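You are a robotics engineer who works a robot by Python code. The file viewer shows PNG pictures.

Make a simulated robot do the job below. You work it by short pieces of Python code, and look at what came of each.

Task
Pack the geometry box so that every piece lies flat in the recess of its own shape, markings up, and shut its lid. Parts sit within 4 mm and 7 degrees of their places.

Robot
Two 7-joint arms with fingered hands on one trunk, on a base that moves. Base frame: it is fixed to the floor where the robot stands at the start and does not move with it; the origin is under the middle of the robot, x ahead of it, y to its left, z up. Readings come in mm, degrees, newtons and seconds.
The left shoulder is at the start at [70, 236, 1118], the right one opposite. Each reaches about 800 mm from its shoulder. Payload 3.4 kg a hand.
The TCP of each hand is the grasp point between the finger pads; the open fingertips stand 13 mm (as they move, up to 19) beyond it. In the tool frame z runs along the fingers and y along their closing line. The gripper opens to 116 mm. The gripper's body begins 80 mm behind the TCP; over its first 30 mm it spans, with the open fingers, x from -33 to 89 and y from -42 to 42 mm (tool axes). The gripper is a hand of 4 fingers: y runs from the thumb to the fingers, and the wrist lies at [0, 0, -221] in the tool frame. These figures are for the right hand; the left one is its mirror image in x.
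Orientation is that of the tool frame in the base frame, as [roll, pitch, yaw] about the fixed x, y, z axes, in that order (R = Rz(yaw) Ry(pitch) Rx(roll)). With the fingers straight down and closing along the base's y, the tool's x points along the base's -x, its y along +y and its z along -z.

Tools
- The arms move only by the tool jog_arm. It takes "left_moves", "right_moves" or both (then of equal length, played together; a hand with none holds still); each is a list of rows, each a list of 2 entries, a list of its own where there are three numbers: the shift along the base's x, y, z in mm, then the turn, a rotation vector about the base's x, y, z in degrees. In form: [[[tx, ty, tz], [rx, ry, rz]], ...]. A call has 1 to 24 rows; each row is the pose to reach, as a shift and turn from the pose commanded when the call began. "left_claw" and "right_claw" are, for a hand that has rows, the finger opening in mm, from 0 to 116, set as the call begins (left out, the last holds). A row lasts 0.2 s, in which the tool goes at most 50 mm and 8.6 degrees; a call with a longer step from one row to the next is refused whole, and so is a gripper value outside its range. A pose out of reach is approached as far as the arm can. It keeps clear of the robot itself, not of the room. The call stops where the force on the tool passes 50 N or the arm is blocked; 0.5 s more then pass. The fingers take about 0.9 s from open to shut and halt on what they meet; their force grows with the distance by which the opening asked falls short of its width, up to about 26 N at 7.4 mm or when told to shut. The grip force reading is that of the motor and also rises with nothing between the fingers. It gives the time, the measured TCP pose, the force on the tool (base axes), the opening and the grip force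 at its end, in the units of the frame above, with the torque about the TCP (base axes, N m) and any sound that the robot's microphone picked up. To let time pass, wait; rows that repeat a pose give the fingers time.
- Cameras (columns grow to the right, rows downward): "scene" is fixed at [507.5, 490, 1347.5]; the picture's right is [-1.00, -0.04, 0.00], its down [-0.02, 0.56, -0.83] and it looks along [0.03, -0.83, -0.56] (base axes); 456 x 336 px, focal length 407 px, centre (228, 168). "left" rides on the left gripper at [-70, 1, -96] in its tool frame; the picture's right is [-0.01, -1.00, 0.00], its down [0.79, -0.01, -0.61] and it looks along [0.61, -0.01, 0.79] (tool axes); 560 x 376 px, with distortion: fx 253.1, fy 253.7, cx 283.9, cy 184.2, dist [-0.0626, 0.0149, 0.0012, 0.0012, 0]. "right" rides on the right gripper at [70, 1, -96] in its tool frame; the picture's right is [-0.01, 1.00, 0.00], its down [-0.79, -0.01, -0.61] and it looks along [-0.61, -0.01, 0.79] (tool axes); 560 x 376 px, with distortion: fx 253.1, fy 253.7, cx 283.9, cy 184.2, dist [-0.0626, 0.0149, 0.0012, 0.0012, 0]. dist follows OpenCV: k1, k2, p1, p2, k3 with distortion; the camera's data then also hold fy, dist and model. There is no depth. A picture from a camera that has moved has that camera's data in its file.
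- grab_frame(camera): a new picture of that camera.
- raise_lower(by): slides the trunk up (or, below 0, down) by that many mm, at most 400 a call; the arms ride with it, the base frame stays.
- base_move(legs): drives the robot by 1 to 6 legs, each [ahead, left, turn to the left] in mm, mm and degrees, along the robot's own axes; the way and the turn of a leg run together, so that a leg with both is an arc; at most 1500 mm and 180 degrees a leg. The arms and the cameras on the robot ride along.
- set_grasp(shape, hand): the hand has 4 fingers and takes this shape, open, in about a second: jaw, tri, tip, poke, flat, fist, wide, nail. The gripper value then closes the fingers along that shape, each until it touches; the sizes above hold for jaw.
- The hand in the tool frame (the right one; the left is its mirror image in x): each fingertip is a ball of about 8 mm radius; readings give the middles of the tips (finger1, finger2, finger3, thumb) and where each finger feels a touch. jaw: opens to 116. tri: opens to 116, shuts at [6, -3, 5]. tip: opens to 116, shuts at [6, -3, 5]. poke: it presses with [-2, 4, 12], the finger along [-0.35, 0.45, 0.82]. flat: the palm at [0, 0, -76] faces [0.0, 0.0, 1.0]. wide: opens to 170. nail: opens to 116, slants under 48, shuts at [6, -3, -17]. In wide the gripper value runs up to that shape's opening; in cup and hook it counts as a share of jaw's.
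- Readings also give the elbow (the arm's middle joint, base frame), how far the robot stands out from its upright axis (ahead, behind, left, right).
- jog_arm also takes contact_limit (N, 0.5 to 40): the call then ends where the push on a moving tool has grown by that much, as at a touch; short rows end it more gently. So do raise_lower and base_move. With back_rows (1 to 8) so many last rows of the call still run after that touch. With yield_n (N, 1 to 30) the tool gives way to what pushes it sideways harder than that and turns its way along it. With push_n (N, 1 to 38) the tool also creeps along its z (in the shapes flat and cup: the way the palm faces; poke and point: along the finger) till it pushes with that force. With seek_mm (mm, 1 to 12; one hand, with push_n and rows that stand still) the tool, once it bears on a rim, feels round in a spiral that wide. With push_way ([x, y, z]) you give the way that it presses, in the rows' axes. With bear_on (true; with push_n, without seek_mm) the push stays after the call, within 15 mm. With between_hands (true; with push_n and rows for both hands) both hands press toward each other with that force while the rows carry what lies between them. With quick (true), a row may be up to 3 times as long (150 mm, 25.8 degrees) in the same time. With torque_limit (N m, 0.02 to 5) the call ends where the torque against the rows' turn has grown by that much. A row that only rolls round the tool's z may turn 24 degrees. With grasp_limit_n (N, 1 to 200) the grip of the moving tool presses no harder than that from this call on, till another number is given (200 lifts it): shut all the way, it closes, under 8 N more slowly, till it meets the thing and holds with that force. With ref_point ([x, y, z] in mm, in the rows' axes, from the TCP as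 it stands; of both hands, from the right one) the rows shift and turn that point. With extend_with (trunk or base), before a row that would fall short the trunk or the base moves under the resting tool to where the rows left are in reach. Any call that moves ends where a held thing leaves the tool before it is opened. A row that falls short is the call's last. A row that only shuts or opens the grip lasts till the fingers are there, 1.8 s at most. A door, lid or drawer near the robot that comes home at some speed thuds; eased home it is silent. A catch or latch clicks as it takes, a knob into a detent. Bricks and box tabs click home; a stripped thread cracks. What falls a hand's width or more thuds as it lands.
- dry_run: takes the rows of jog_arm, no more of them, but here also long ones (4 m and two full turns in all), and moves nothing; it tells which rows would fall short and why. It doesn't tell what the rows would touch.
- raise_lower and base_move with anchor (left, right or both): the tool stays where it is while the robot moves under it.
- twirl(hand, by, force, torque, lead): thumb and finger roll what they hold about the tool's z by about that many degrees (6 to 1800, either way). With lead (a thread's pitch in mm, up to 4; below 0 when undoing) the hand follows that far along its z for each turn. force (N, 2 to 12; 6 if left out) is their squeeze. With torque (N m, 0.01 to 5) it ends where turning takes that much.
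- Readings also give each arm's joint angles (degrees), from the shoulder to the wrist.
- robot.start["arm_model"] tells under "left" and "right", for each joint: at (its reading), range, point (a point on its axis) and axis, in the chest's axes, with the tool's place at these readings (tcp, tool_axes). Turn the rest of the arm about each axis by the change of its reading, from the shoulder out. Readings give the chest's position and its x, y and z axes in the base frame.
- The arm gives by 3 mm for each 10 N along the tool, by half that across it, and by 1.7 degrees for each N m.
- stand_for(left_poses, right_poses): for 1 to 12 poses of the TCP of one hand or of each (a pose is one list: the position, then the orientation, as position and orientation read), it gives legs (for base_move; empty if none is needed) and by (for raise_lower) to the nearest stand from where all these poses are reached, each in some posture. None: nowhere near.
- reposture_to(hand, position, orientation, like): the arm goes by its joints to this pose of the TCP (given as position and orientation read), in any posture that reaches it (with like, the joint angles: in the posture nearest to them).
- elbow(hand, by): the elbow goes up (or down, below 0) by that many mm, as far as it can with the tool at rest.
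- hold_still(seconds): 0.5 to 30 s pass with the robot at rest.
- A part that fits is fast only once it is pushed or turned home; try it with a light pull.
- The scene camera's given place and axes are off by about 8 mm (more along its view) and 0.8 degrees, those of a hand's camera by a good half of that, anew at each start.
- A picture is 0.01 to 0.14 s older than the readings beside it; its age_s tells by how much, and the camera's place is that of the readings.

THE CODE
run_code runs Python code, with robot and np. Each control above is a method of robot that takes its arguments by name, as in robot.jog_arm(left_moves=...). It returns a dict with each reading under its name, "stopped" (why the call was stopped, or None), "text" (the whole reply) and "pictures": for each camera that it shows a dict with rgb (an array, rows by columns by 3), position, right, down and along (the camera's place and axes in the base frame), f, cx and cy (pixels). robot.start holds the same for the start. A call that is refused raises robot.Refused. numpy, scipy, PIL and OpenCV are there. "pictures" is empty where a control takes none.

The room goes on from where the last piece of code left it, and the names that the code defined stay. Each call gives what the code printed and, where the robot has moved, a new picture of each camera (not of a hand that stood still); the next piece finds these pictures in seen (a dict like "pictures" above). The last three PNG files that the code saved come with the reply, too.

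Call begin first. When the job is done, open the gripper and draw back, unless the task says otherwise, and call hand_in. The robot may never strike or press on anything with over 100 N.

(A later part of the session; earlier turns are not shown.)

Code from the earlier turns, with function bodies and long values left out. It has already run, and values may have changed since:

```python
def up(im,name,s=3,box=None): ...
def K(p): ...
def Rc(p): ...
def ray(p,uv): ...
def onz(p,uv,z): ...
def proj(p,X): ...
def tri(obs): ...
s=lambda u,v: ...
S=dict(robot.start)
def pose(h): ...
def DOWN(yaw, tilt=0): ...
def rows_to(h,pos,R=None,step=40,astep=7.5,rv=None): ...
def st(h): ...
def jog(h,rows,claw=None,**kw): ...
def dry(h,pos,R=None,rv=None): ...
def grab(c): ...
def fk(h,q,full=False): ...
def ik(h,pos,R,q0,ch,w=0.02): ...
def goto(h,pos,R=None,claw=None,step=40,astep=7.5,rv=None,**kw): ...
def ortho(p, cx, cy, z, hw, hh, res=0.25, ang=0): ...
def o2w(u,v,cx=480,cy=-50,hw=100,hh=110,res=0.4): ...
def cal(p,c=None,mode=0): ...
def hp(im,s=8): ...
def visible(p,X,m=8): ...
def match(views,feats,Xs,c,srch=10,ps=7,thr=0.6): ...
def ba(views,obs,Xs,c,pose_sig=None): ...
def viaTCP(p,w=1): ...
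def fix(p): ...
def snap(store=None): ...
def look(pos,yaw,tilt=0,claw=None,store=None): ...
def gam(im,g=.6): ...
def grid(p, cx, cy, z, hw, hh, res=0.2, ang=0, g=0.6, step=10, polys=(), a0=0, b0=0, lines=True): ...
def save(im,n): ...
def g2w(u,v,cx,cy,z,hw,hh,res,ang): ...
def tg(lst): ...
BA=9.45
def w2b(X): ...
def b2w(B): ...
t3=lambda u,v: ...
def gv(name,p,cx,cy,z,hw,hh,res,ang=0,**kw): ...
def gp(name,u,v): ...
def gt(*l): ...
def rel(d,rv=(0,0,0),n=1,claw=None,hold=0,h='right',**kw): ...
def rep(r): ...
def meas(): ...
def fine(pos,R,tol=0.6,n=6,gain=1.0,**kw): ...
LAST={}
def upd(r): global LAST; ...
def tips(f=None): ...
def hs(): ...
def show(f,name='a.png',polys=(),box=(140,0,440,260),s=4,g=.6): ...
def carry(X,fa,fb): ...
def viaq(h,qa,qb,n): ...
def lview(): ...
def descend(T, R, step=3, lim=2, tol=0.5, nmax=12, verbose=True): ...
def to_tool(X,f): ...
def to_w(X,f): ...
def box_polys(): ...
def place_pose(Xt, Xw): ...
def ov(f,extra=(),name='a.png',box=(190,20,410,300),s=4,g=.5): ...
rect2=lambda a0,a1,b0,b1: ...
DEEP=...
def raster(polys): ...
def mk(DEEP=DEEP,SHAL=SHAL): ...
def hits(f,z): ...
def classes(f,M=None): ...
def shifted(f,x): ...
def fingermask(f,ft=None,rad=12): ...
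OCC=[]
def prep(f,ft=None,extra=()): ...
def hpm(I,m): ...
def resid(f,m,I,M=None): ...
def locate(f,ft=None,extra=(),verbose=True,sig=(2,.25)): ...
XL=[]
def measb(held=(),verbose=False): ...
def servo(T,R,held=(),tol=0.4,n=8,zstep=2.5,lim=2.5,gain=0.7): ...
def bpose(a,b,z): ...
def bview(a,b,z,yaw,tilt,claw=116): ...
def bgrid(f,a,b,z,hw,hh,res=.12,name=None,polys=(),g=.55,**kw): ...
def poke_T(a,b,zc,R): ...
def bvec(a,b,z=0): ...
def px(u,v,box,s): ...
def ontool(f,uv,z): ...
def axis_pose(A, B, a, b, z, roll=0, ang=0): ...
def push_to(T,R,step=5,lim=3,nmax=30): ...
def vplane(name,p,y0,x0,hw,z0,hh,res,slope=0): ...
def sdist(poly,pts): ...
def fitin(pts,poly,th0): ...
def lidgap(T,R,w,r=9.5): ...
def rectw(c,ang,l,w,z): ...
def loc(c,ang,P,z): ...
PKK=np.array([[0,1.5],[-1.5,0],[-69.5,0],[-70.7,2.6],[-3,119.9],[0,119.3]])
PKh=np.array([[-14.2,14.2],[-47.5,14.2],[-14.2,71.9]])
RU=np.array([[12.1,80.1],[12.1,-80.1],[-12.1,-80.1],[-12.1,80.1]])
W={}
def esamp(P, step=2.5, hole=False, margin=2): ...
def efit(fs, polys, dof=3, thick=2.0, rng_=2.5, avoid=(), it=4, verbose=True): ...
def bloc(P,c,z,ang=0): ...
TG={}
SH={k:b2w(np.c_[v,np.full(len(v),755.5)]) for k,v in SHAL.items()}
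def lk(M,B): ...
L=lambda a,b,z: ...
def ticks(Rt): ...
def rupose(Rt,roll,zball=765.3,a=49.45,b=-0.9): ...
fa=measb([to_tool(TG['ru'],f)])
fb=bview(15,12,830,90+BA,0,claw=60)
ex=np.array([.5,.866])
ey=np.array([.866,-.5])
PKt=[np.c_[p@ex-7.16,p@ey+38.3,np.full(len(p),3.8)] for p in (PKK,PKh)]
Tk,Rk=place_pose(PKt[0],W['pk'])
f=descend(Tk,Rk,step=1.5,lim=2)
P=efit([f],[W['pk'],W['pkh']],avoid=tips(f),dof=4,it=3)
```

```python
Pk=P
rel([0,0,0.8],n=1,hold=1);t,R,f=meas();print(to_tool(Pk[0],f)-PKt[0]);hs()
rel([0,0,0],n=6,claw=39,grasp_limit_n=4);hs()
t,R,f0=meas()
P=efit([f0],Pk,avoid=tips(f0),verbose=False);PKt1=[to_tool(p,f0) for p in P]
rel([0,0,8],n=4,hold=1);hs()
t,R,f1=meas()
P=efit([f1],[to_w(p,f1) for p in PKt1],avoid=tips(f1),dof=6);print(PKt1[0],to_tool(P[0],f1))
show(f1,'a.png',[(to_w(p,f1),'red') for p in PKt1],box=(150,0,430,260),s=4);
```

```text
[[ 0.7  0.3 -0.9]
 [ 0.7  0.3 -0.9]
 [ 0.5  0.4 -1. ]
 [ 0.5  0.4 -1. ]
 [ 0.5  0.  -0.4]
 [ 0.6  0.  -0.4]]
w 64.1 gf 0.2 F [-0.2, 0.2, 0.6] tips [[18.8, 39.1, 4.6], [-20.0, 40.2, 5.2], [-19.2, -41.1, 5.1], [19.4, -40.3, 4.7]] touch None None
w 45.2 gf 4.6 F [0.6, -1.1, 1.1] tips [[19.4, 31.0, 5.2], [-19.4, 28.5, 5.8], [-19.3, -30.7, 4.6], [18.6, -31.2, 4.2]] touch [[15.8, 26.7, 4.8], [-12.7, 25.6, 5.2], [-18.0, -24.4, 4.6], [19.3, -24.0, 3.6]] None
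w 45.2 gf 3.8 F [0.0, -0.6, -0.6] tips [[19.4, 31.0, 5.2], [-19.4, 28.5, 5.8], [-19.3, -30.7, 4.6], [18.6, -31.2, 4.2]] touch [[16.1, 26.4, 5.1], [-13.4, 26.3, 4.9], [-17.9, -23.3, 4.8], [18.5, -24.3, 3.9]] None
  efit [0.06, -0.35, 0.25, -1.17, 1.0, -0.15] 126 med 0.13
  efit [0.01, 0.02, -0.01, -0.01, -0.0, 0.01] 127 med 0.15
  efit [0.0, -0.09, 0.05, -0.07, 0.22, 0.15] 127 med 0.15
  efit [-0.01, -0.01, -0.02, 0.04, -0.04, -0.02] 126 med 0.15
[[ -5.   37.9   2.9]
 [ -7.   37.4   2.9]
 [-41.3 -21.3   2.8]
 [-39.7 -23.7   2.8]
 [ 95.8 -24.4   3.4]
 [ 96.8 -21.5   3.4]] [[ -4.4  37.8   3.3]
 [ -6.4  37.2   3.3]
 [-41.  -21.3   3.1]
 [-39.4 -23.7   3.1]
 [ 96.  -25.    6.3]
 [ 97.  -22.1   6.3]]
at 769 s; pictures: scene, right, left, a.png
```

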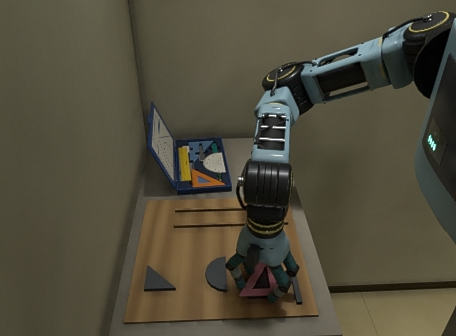

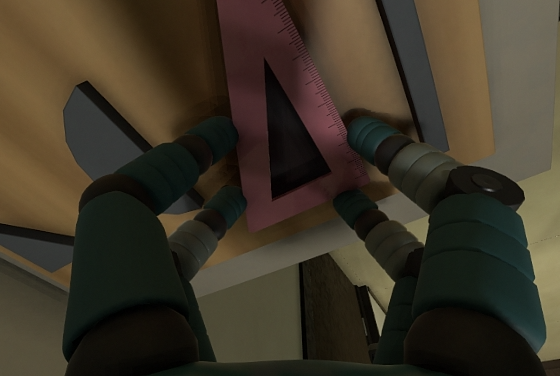

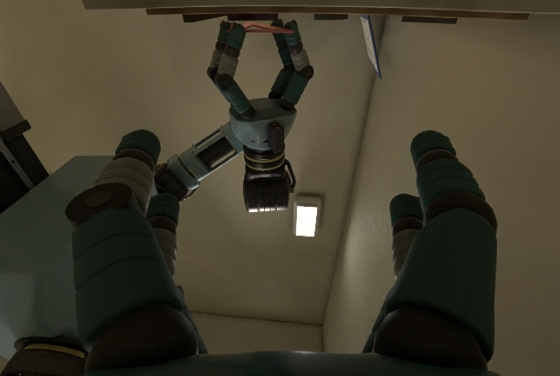

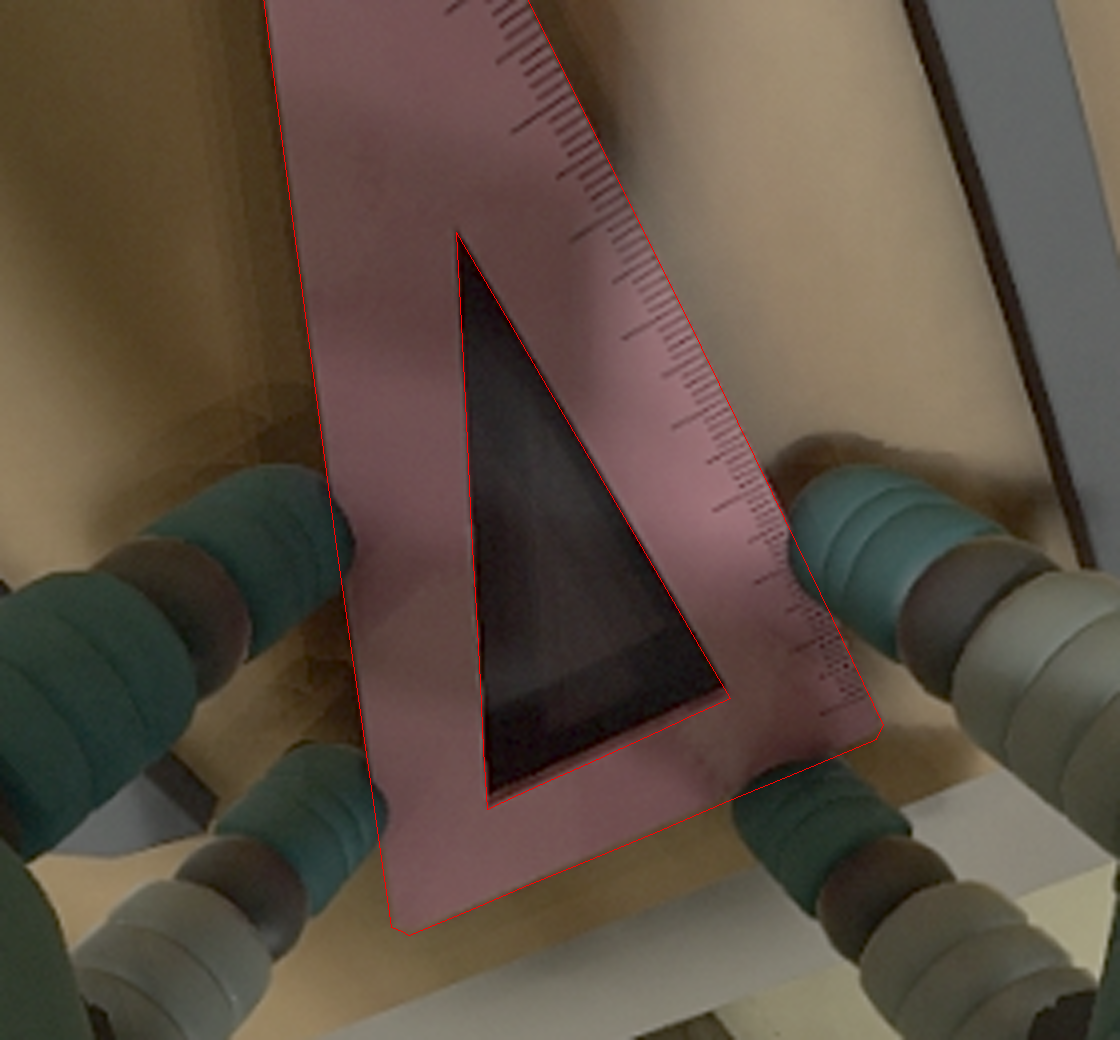

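```python
rel([0,0,50],n=5)
goto('right',np.array([500,-90,825]),DOWN(160),step=25,astep=5)
goto('right',np.array([540,-250,825]),DOWN(69.45),step=25,astep=5);hs()
TG['pk']=bloc(PKK,(31.47,-111.17),754.3);TG['pkh']=bloc(PKh,(31.47,-111.17),754.3)
up12=TG['pk']+[0,0,1.2]
for i,p in enumerate(XL):print(i,w2b(p['position']))
save(bgrid(fb,-3,-50,755.5,72,45,res=.11,polys=[(up12,'red')]),'a.png')
```

```text
w 44.7 gf 4.3 F [0.9, 0.4, 0.0] tips [[19.4, 31.0, 5.2], [-18.5, 29.0, 3.2], [-19.3, -30.7, 4.6], [18.6, -31.2, 4.2]] touch [[16.1, 25.2, 5.0], [-12.9, 26.4, 5.7], [-17.5, -24.3, 5.4], [18.2, -24.0, 4.3]] None
0 [-36.9  50.1 916.9]
1 [-38.2 -42.1 915.2]
2 [ -5.8  -7.  953.2]
3 [-34.4  25.3 935.8]
4 [-30.5  99.5 921.5]
5 [-131.7   19.3  889.8]
6 [-56.7  19.1 946.9]
7 [-49.6  64.9 912.3]
8 [-58.  -11.7 915.2]
at 779 s; pictures: scene, right, left, a.png
```

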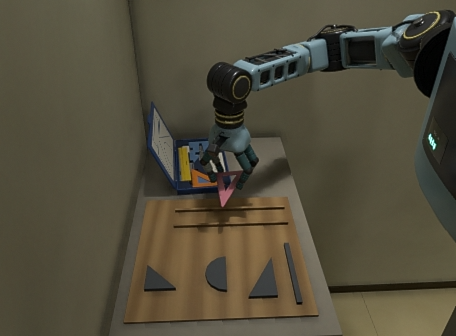

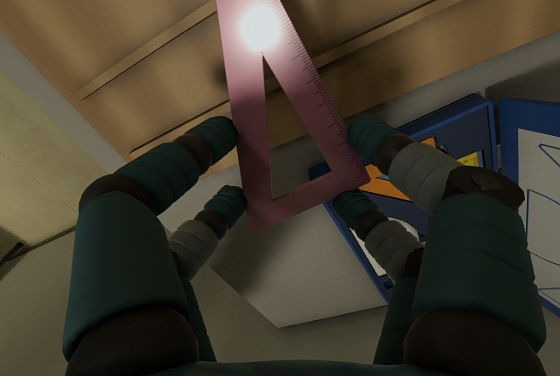

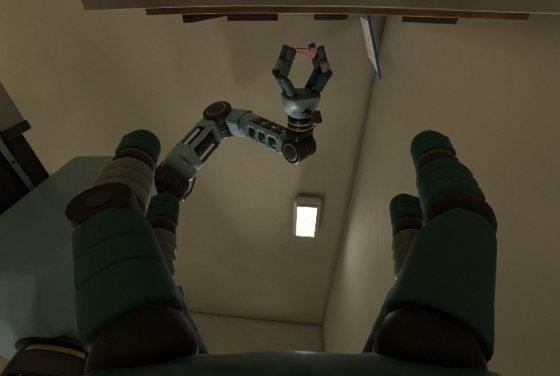

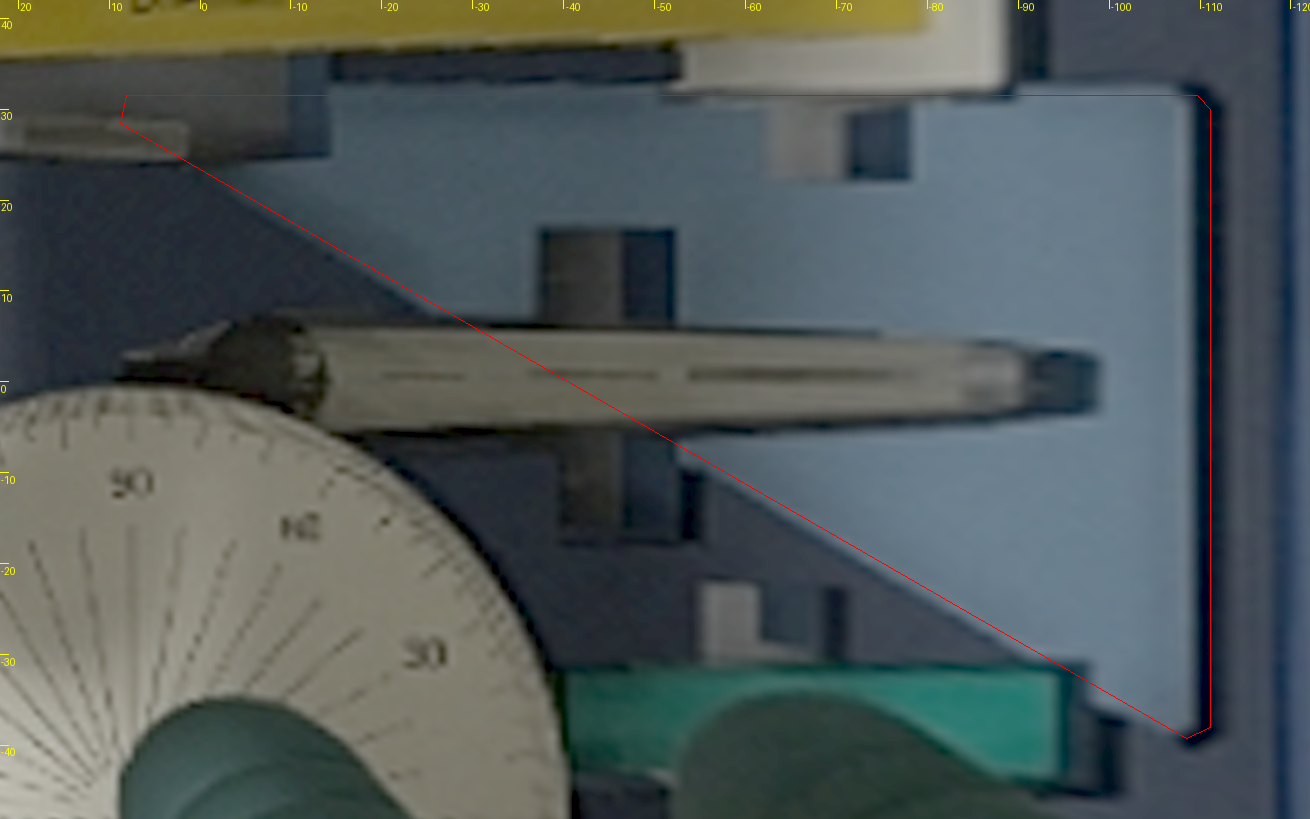

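```python
save(np.vstack([bgrid(XL[i],-3,-55,755.5,64,42,res=.12,polys=[(up12,'red')]) for i in (1,8)]),'b.png')
Tq,Rq=place_pose(PKt1[0],TG['pk']+[0,0,13]);print(w2b(Tq),lidgap(Tq,Rq,66),w2b(Tq+Rq.apply(np.array(S['right_fingertips']))))
goto('right',Tq+[0,0,35],Rq,step=25,astep=4)
hs();print(S['right_joint angles'])
f=measb([PKt1[0]],True);print(f['T']-Tq)
P=efit([f],[to_w(p,f) for p in PKt1],avoid=tips(f),dof=6);print(to_tool(P[0],f))
P3=efit([f],[to_w(p,f) for p in PKt1],avoid=tips(f),verbose=False);print(to_tool(P3[0],f))
show(f,'a.png',[(p,'red') for p in P]+[(v,'cyan') for v in SH.values()],box=(170,0,430,260),s=4);
```

```text
[  1.2 -86.3 770.2] 23.505344574173925 [[  37.8  -85.1  765.1]
 [  16.9 -116.9  766.9]
 [ -35.   -87.4  765.6]
 [ -16.3  -54.5  766.2]]
w 44.7 gf 4.1 F [-0.6, 1.0, -0.7] tips [[19.4, 31.0, 5.2], [-19.9, 29.5, 5.4], [-19.3, -30.7, 4.6], [19.7, -29.8, 3.8]] touch [[16.0, 26.1, 4.8], [-13.7, 26.3, 4.9], [-18.2, -22.9, 5.2], [19.2, -24.0, 3.9]] None
[56.3, 58.2, -52.2, 54.7, 71.8, -86.5, 11.9]
locate [-0.2 -0.2 -0.  -0.   0.  -0. ] rms 0.103 n 1978
[ 1.7  1.5 37. ]
  efit [0.21, 0.07, 0.65, -0.09, 1.33, 0.75] 123 med 0.16
  efit [0.0, 0.01, -0.01, 0.09, 0.12, -0.04] 125 med 0.17
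  efit [-0.01, -0.01, -0.01, -0.08, -0.08, -0.02] 126 med 0.18
  efit [-0.0, -0.0, -0.0, -0.01, -0.01, 0.0] 125 med 0.18
[[ -4.4  38.3   4.2]
 [ -6.4  37.8   4.2]
 [-41.4 -20.5   3.6]
 [-39.7 -22.9   3.5]
 [ 95.7 -25.    1.6]
 [ 96.7 -22.2   1.6]]
[[ -3.8  38.2   2.9]
 [ -5.8  37.7   2.9]
 [-40.9 -20.6   2.8]
 [-39.3 -22.9   2.8]
 [ 96.1 -25.5   3.4]
 [ 97.1 -22.6   3.4]]
at 782 s; pictures: scene, right, b.png, a.png
```

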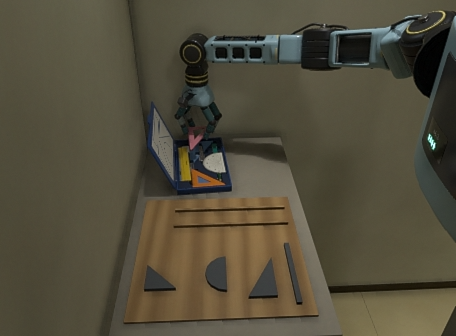

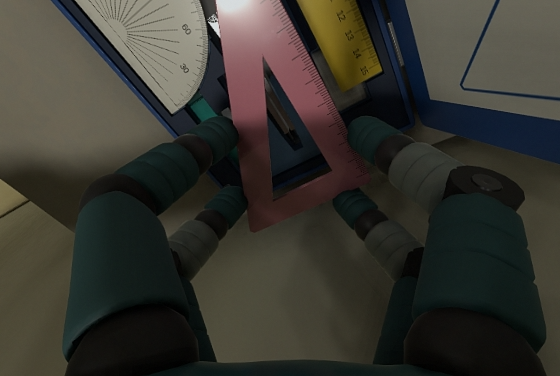

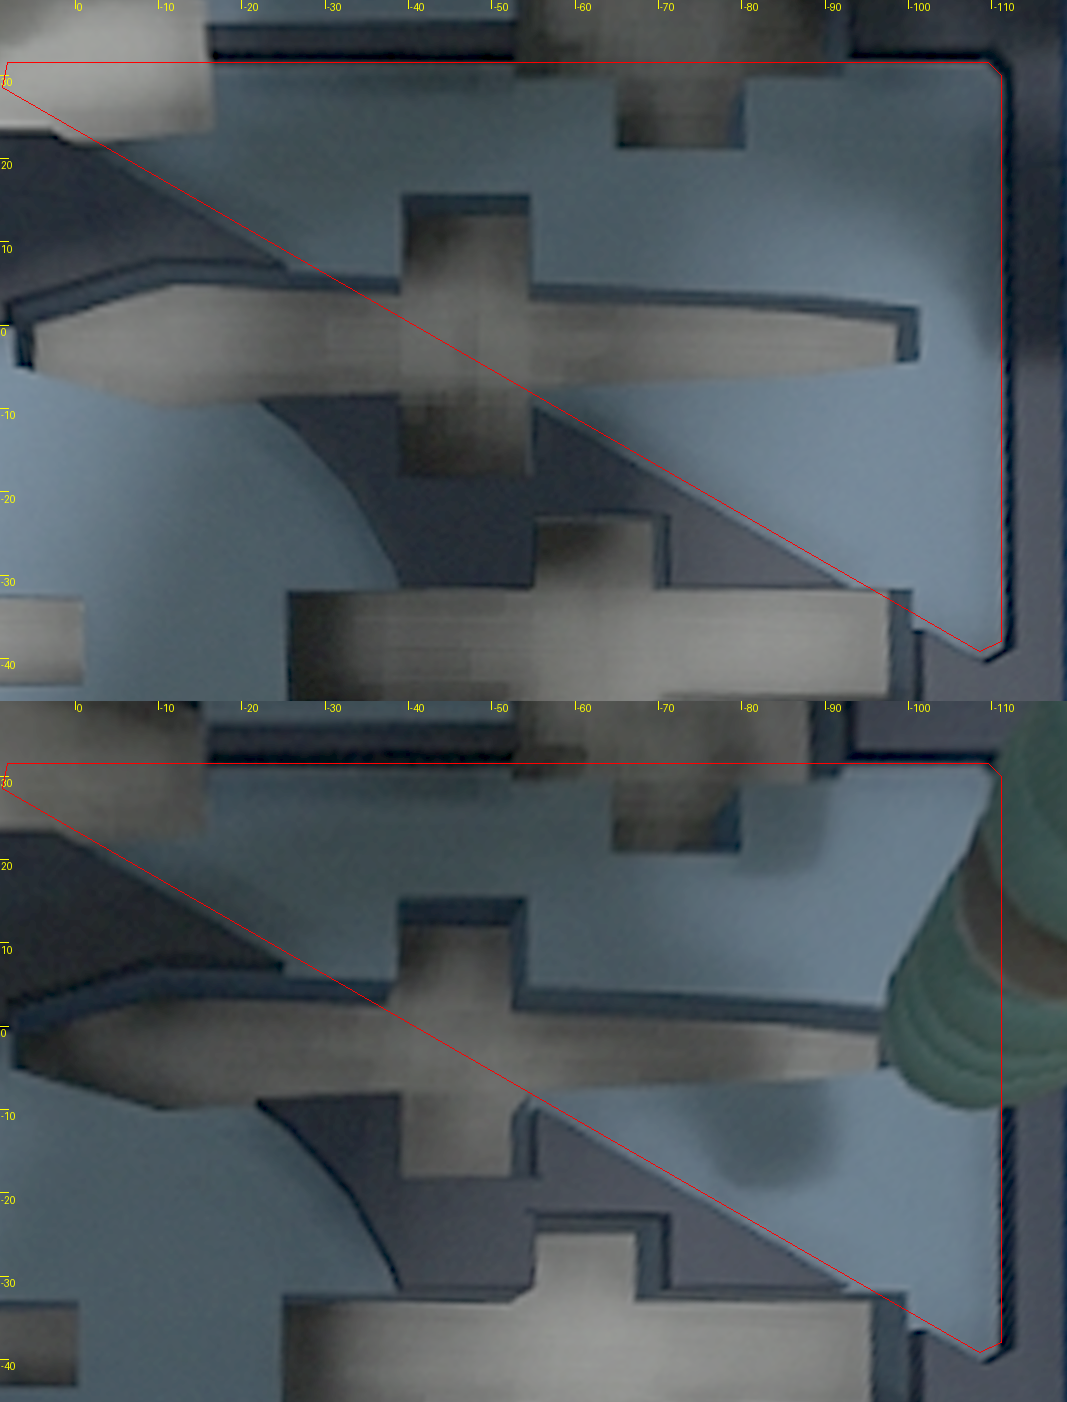

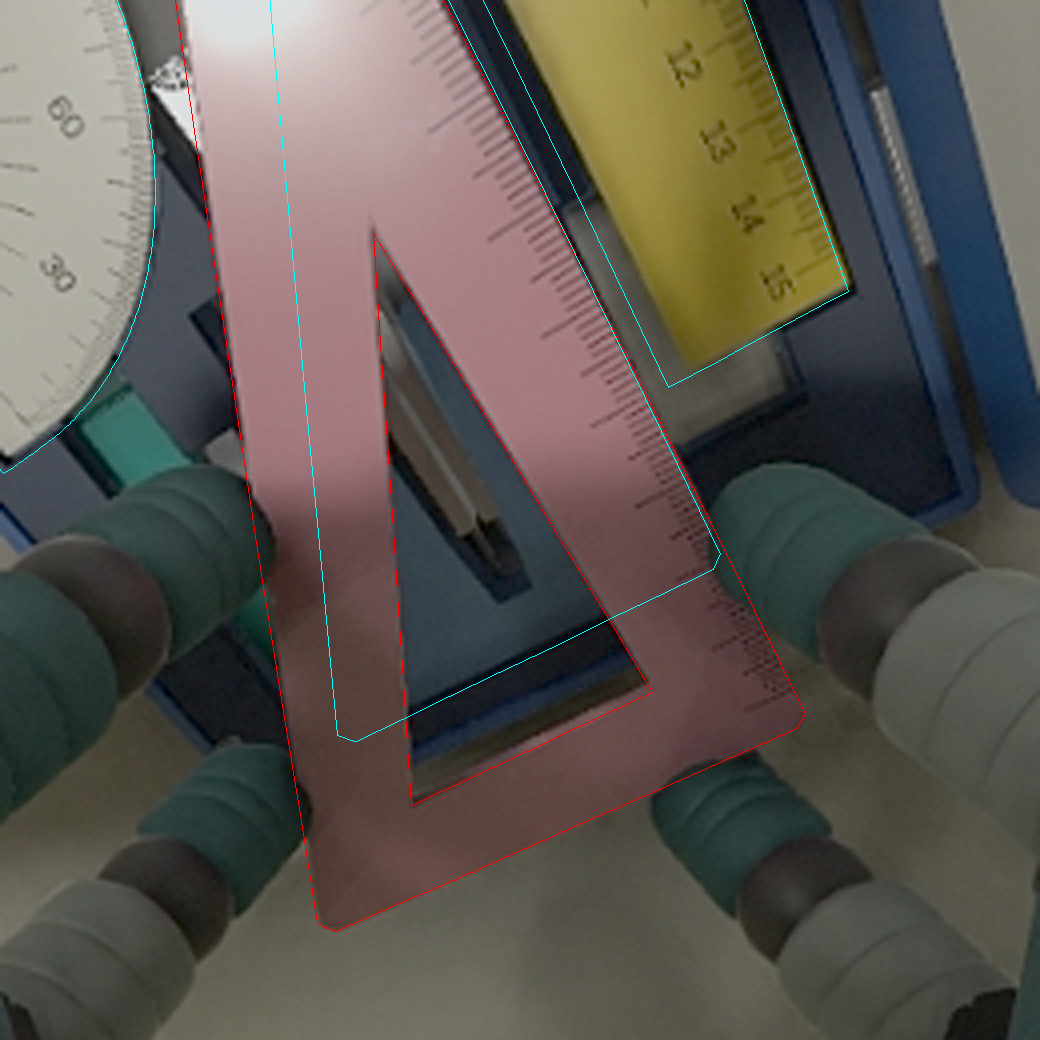

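```python
for p in PKt1:p[:,2]=3.6
P=efit([f],[to_w(p,f) for p in PKt1],avoid=tips(f),verbose=False);PKt2=[to_tool(p,f) for p in P];print(PKt2[0])
o,h=PKt2
held=[np.array([o[0],h[0],h[2],o[4],o[5]]),np.array([o[0],o[1],o[2],o[3],h[1],h[0]]),np.array([o[3],o[4],h[2],h[1]])]
Tq,Rq=place_pose(PKt2[0],TG['pk']+[0,0,12.5])
f=measb(held,True)
rel(Tq+[0,0,12]-f['T'],(Rq*f['R'].inv()).as_rotvec(degrees=True),n=4,hold=1,contact_limit=3);print(S['stopped'])
f=servo(Tq+[0,0,6],Rq,held,n=3)
f=measb(held,True)
efit([f],[TG['pr']],avoid=tips(f),it=2)
dp=[(b2w(np.c_[v,np.full(len(v),752.3)]),'yellow') for k,v in DEEP.items() if k in('divider','dn','eraser','en','cn','case')]
show(f,'a.png',[(to_w(p,f),'red') for p in PKt2]+[(v,'cyan') for v in SH.values()]+dp,box=(150,0,430,260),s=4,g=.5);
```

```text
[[ -4.2  38.2   3.6]
 [ -6.2  37.7   3.6]
 [-41.3 -20.5   3.6]
 [-39.7 -22.9   3.6]
 [ 95.7 -25.4   3.6]
 [ 96.8 -22.5   3.6]]
locate [-0.2 -0.3  0.1 -0.   0.   0. ] rms 0.087 n 3233
None
  err [-0.3 -0.9  5.8] [-0.1  0.2 -0. ]
  err [-0.4 -1.5  1.6] [-0.1  0.1 -0.1]
  err [-0.8 -0.1 -1.1] [-0.2  0.  -0. ]
  err [-0.3  0.3 -0.1] [ 0.3 -0.3 -0. ]
locate [-0.8 -0.1 -0.8 -0.   0.  -0. ] rms 0.159 n 5411
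  efit [0.05, -0.42, -0.24] 37 med 0.11
  efit [-0.01, 0.04, 0.0] 37 med 0.13
at 785 s; pictures: scene, right, a.png
```

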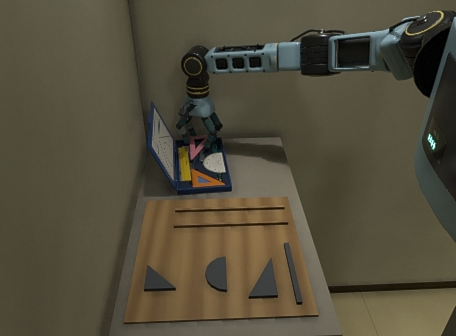

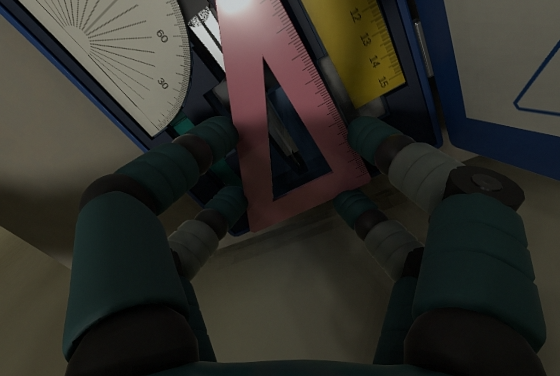

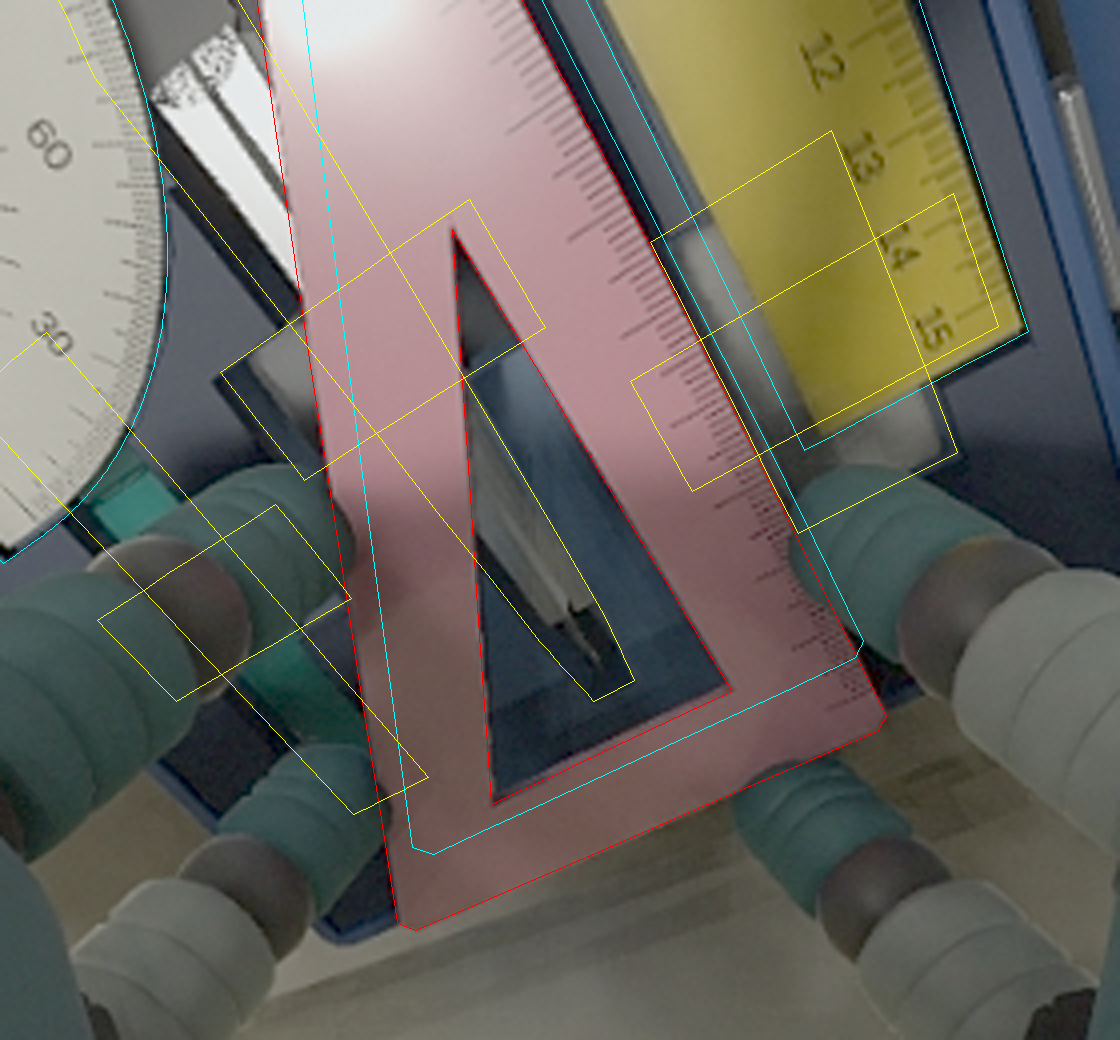

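```python
Tq=Tq+[0,-0.2,0]
f=servo(Tq,Rq,held,zstep=3,lim=2)
f=measb(held,True);hs()
efit([f],[TG['pr']],avoid=tips(f),it=2)
P=efit([f],[to_w(p,f) for p in PKt2],avoid=tips(f),verbose=False)
print(w2b(P[0])-w2b(TG['pk']),w2b(tips(f)))
show(f,'a.png',[(to_w(p,f),'red') for p in PKt2]+[(v,'cyan') for v in SH.values()]+dp,box=(150,0,430,260),s=4,g=.5);
```

```text
err [-0.2  0.6  6. ] [ 0.3 -0.3 -0. ]
  err [0.3 0.2 4.6] [-0.1 -0.4 -0. ]
  err [0.3 0.9 1.6] [-0.1  0.3  0. ]
  err [0.3 0.8 1.4] [-0.1  0.2  0. ]
STOP stopped in row 2 (right hand): the force on the tool changed by as much as was asked; the commanded pose now lies on the row's line, as far along as the tool got [0.2, -0.8, 0.7] [[16.2, 26.2, 4.9], [-13.8, 25.9, 6.9], [-18.5, -22.6, 5.0], [18.3, -23.6, 4.1]]
  err [ 0.3 -0.2  0.7]
locate [-0.5  0.   0.4 -0.   0.  -0. ] rms 0.166 n 6010
w 44.7 gf 4.4 F [0.2, -0.8, 0.7] tips [[19.4, 31.0, 5.2], [-19.9, 29.5, 5.4], [-19.3, -30.7, 4.6], [19.7, -29.8, 3.8]] touch [[16.2, 26.2, 4.9], [-13.8, 25.9, 6.9], [-18.5, -22.6, 5.0], [18.3, -23.6, 4.1]] stopped in row 2 (right hand): the force on the tool changed by as much as was asked; the commanded pose now lies on the row's line, as far along as the tool got
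  efit [0.52, -0.77, -0.51] 36 med 0.11
  efit [-0.01, 0.01, 0.05] 36 med 0.1
[[ 0.2 -0.6 13.2]
 [ 0.2 -0.6 13.2]
 [ 0.2 -0.5 13.2]
 [ 0.2 -0.5 13.2]
 [ 0.3 -0.6 12.9]
 [ 0.3 -0.6 12.9]] [[  37.6  -86.3  765.8]
 [  16.1 -119.1  765.7]
 [ -35.2  -87.5  766.5]
 [ -14.3  -54.6  767.2]]
at 788 s; pictures: scene, right, a.png
```

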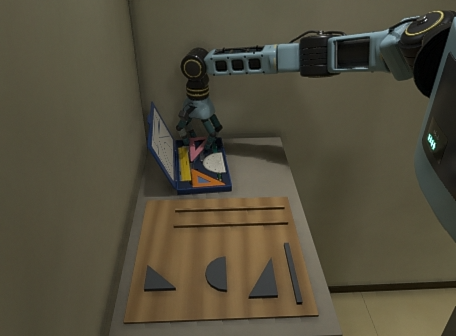

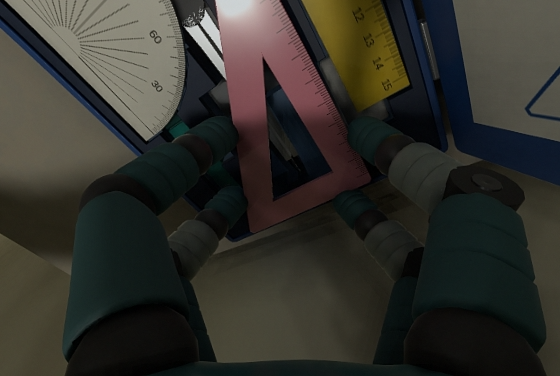

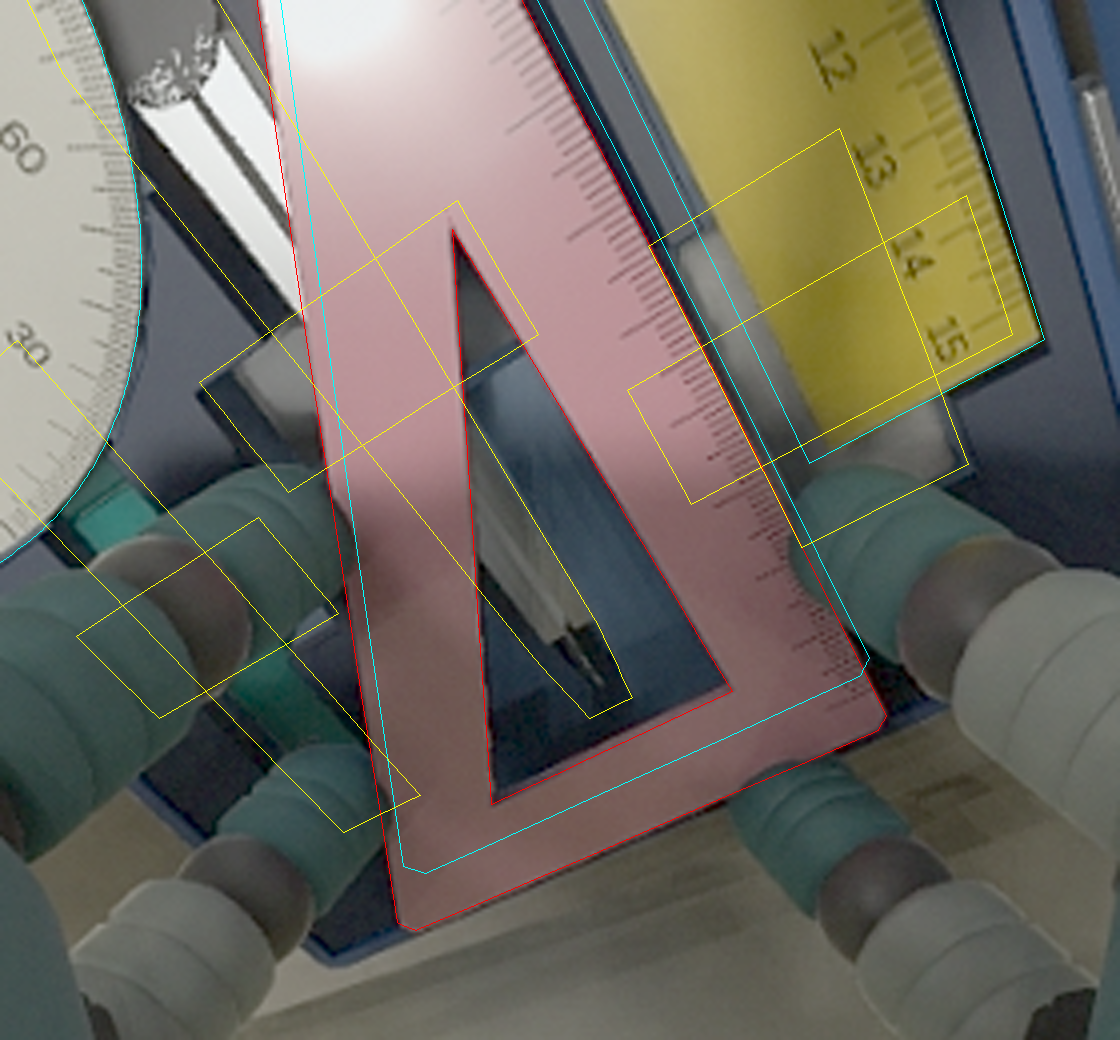

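```python
rel([0,0,0],n=3,claw=70);hs()
fa=measb([to_tool(TG['pk'],f)])
rel([0,0,35],n=3,hold=1)
OCC.append(TG['pk'])
fb=bview(5,-35,825,90+BA,0,claw=80)
show(fa,'a.png',[(TG['pk'],'red'),(TG['pkh'],'red')]+[(v,'cyan') for v in SH.values()],box=(150,0,430,260),s=4);
save(bgrid(fb,10,-50,754.3,72,60,res=.11,polys=[(TG['pk'],'red')]),'b.png')
```

```text
w 70.9 gf 0.0 F [-0.6, 0.1, -0.1] tips [[19.2, 43.7, 5.0], [-19.0, 43.0, 5.5], [-18.5, -43.1, 4.8], [18.7, -43.4, 5.0]] touch None None
at 793 s; pictures: scene, right, a.png, b.png
```

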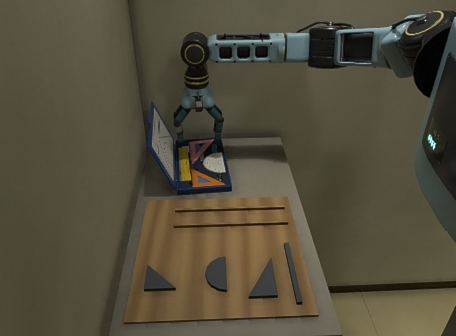

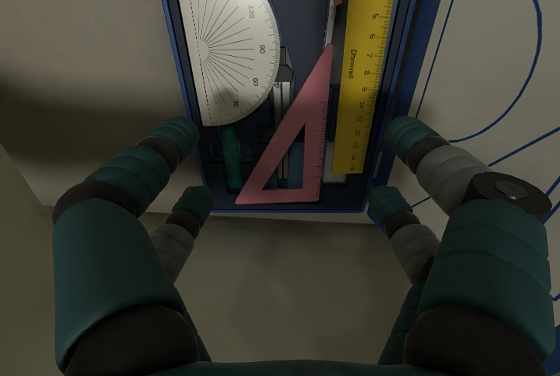

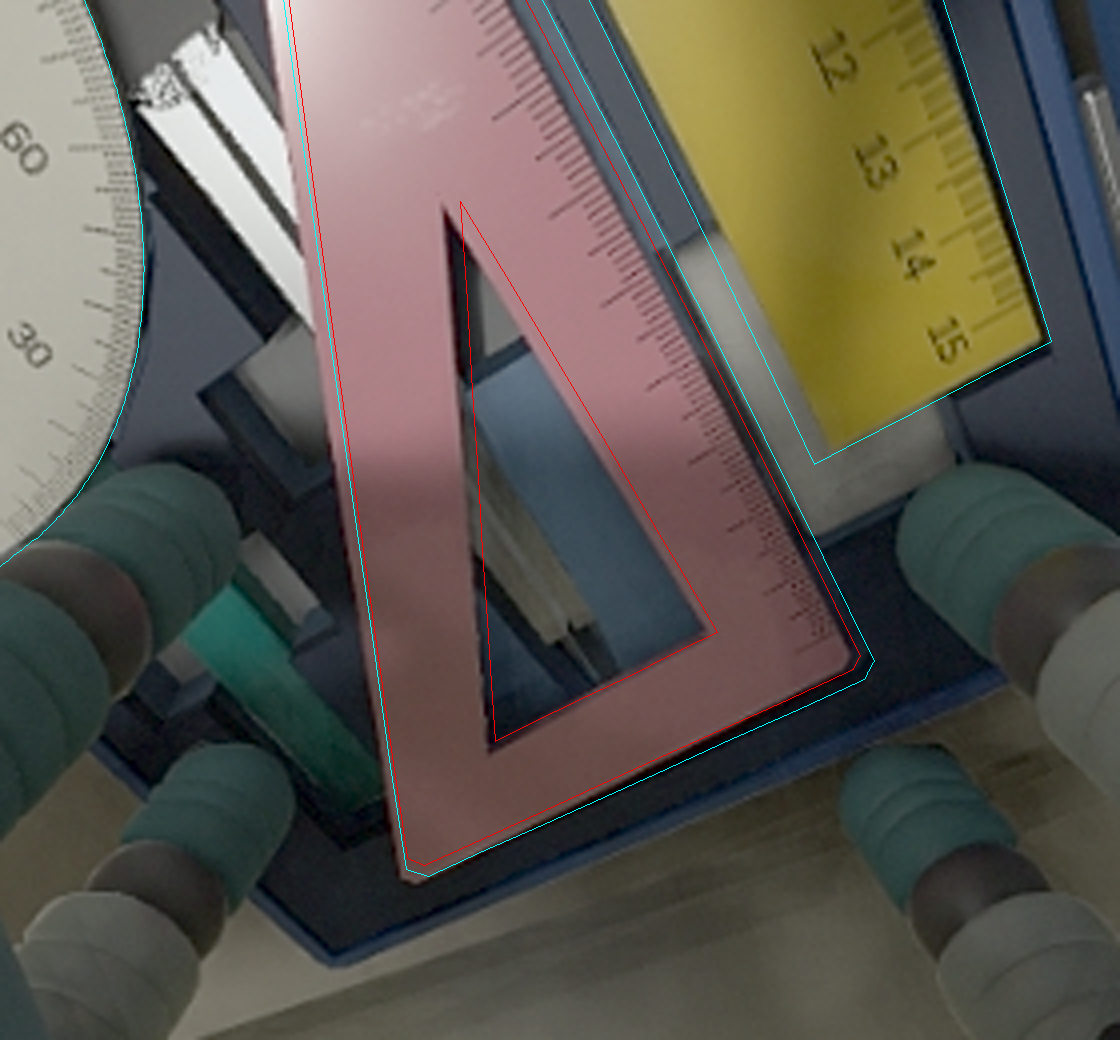

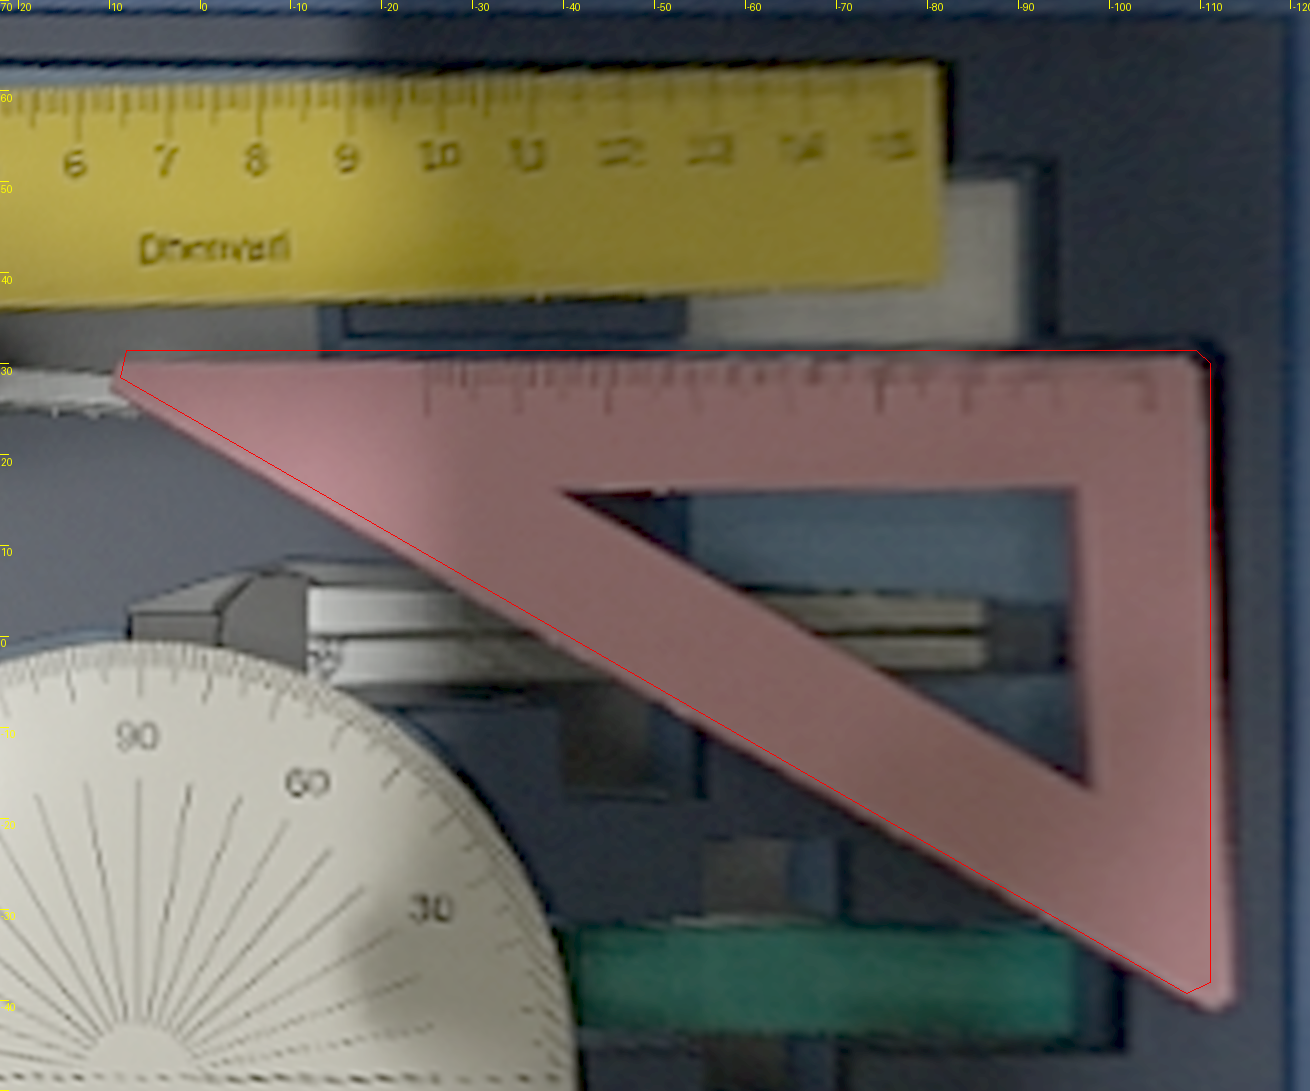

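```python
P=efit([fa,fb],[TG['pk']+[-.8,.5,1.5],TG['pkh']+[-.8,.5,1.5]],dof=6,avoid=tips(fa));print(w2b(P[0])-w2b(TG['pk']))
upd(robot.set_grasp(shape='poke',hand='right'))
rel([0,0,0],n=4,claw=0);hs()
Rn=DOWN(107.5)
u=np.array([.866,-.5]);c0=np.array([-9.6,-57.4])
s0=c0-u*10
goto('right',poke_T(*s0,782,Rn),Rn,step=20)
f=servo(poke_T(*s0,772,Rn),Rn,n=2,zstep=6);hs()
show(f,'a.png',[(p,'red') for p in P]+[(v,'cyan') for v in SH.values()],box=(150,0,430,260),s=4,g=.5);
```

```text
efit [-0.41, 0.42, 0.38, 0.98, -0.14, 2.32] 334 med 0.33
  efit [0.02, -0.08, 0.03, -0.03, -0.04, 0.37] 341 med 0.34
  efit [-0.03, -0.09, -0.02, -0.08, 0.04, 0.07] 338 med 0.3
  efit [-0.0, -0.01, -0.0, -0.0, 0.01, 0.02] 336 med 0.29
[[-0.9  1.1  1. ]
 [-0.8  1.1  1. ]
 [-0.8  0.6  4.3]
 [-0.8  0.6  4.4]
 [-1.6  1.1  1.8]
 [-1.6  1.1  1.7]]
w 0.0 gf 0.0 F [-0.1, 0.1, 1.0] tips [[19.6, 12.1, -20.3], [-19.4, 12.5, -21.0], [-18.9, -13.1, -21.4], [0.9, -0.1, 6.5]] touch None None
  err [-1.  -1.9  8.8] [0.1 0.1 0.2]
  err [-0.7 -0.9  3.2] [0.  0.1 0.1]
  err [-0.7  2.   1.5] [0.1 0.  0.1]
w 0.0 gf 0.0 F [0.2, -0.6, 0.0] tips [[19.6, 12.1, -20.3], [-19.4, 12.5, -21.0], [-18.9, -13.1, -21.4], [0.9, -0.1, 6.5]] touch None None
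at 798 s; pictures: scene, right, a.png
```

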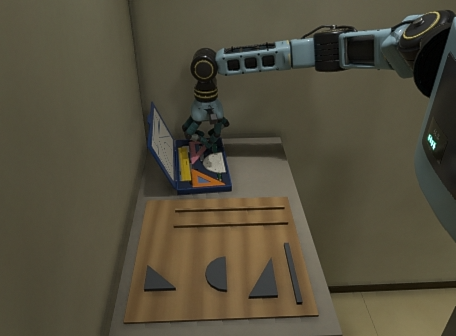

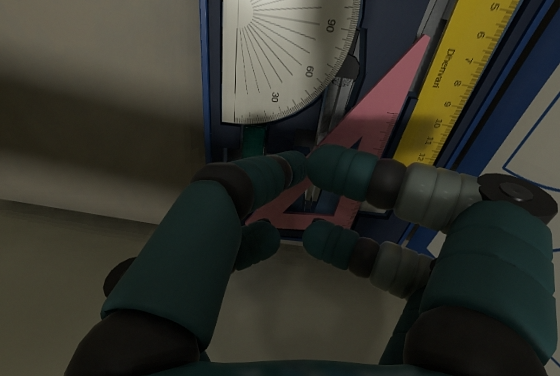

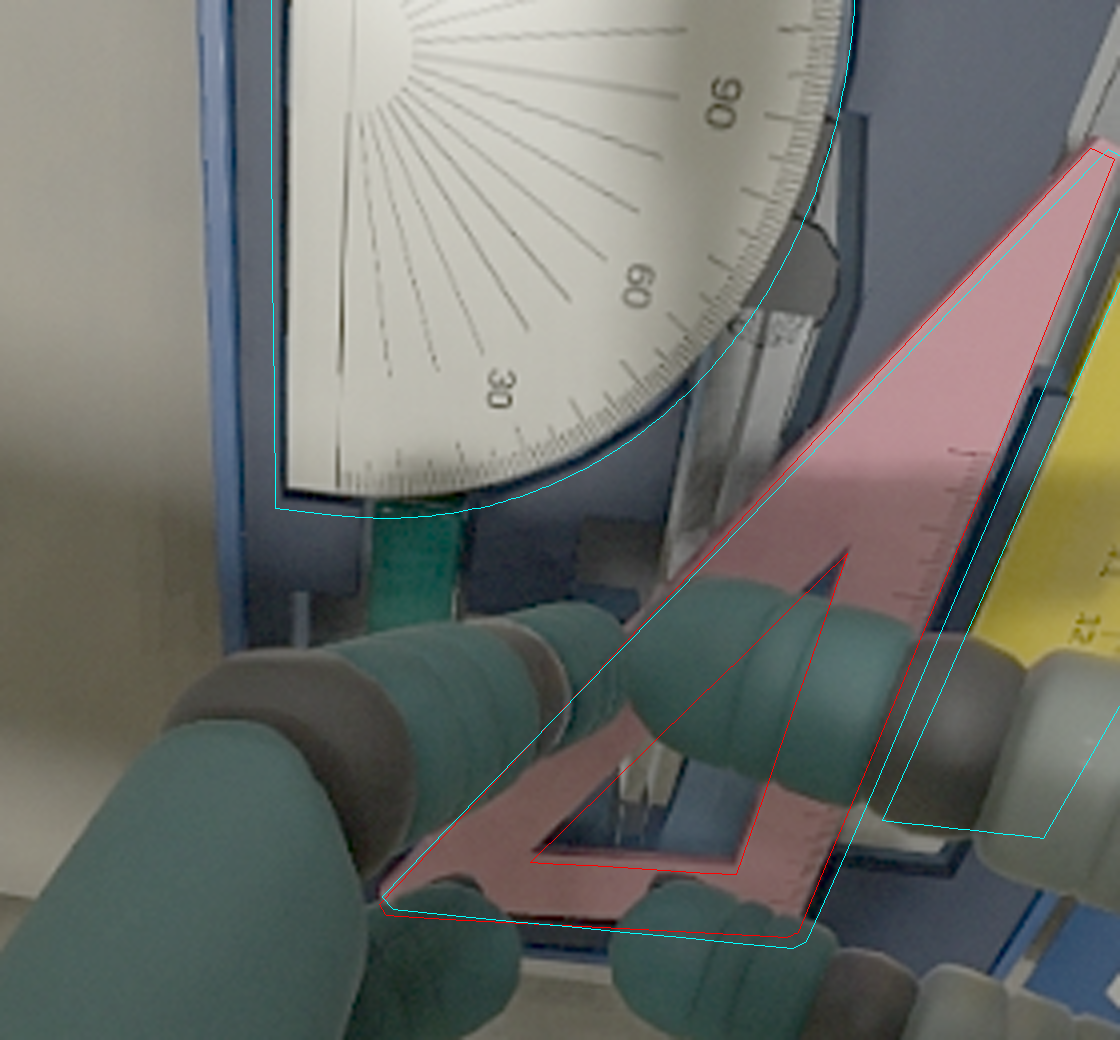

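```python
def pkpos():
    t,R,f=meas();return w2b(tips(f)[3]),f
f=descend(poke_T(*s0,764.5,Rn),Rn,step=2.5,lim=2);print(pkpos()[0]);hs()
for i in range(5):
    b,f=pkpos();s=(b[:2]-c0)@u
    if s>-2.6:break
    tgt=c0+u*min(s+2,-2.0)
    rel(bvec(*(tgt-b[:2]),(764.3-b[2])*.6),n=2,contact_limit=3)
    print(i,round(s,1),pkpos()[0],S['right_ft_force'],LAST.get('right_touch'),S['stopped'])
    if S['stopped']:break
b,f=pkpos()
show(f,'a.png',[(TG['pk'],'red')]+[(v,'cyan') for v in SH.values()],box=(150,0,430,260),s=4,g=.5);
```

```text
descend 3 err [-0.1 -0.5  2.3] stopped in row 2 (right hand): the force on the tool changed by as much as was asked; the commanded pose now lies on the row's line, as far along as the tool got [0.1, -0.2, -0.4] None
[-18.9 -52.3 766.1]
w 0.0 gf 0.0 F [0.1, -0.2, -0.4] tips [[19.6, 12.1, -20.3], [-19.4, 12.5, -21.0], [-18.9, -13.1, -21.4], [0.9, -0.1, 6.5]] touch None stopped in row 2 (right hand): the force on the tool changed by as much as was asked; the commanded pose now lies on the row's line, as far along as the tool got
0 -10.6 [-16.1 -52.8 765.7] [-0.1, -0.3, 1.4] [None, None, None, [2.0, -2.1, 16.5]] None
1 -8.0 [-15.  -54.8 765.9] [0.7, 0.3, 0.6] [None, None, None, [-0.2, -1.5, 15.4]] None
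2 -6.0 [-13.5 -54.9 767.5] [0.6, 1.3, 1.7] [None, None, None, [-0.1, -2.7, 14.8]] stopped in row 2 (right hand): the force on the tool changed by as much as was asked; the commanded pose now lies on the row's line, as far along as the tool got
at 804 s; pictures: scene, right, left, a.png
```

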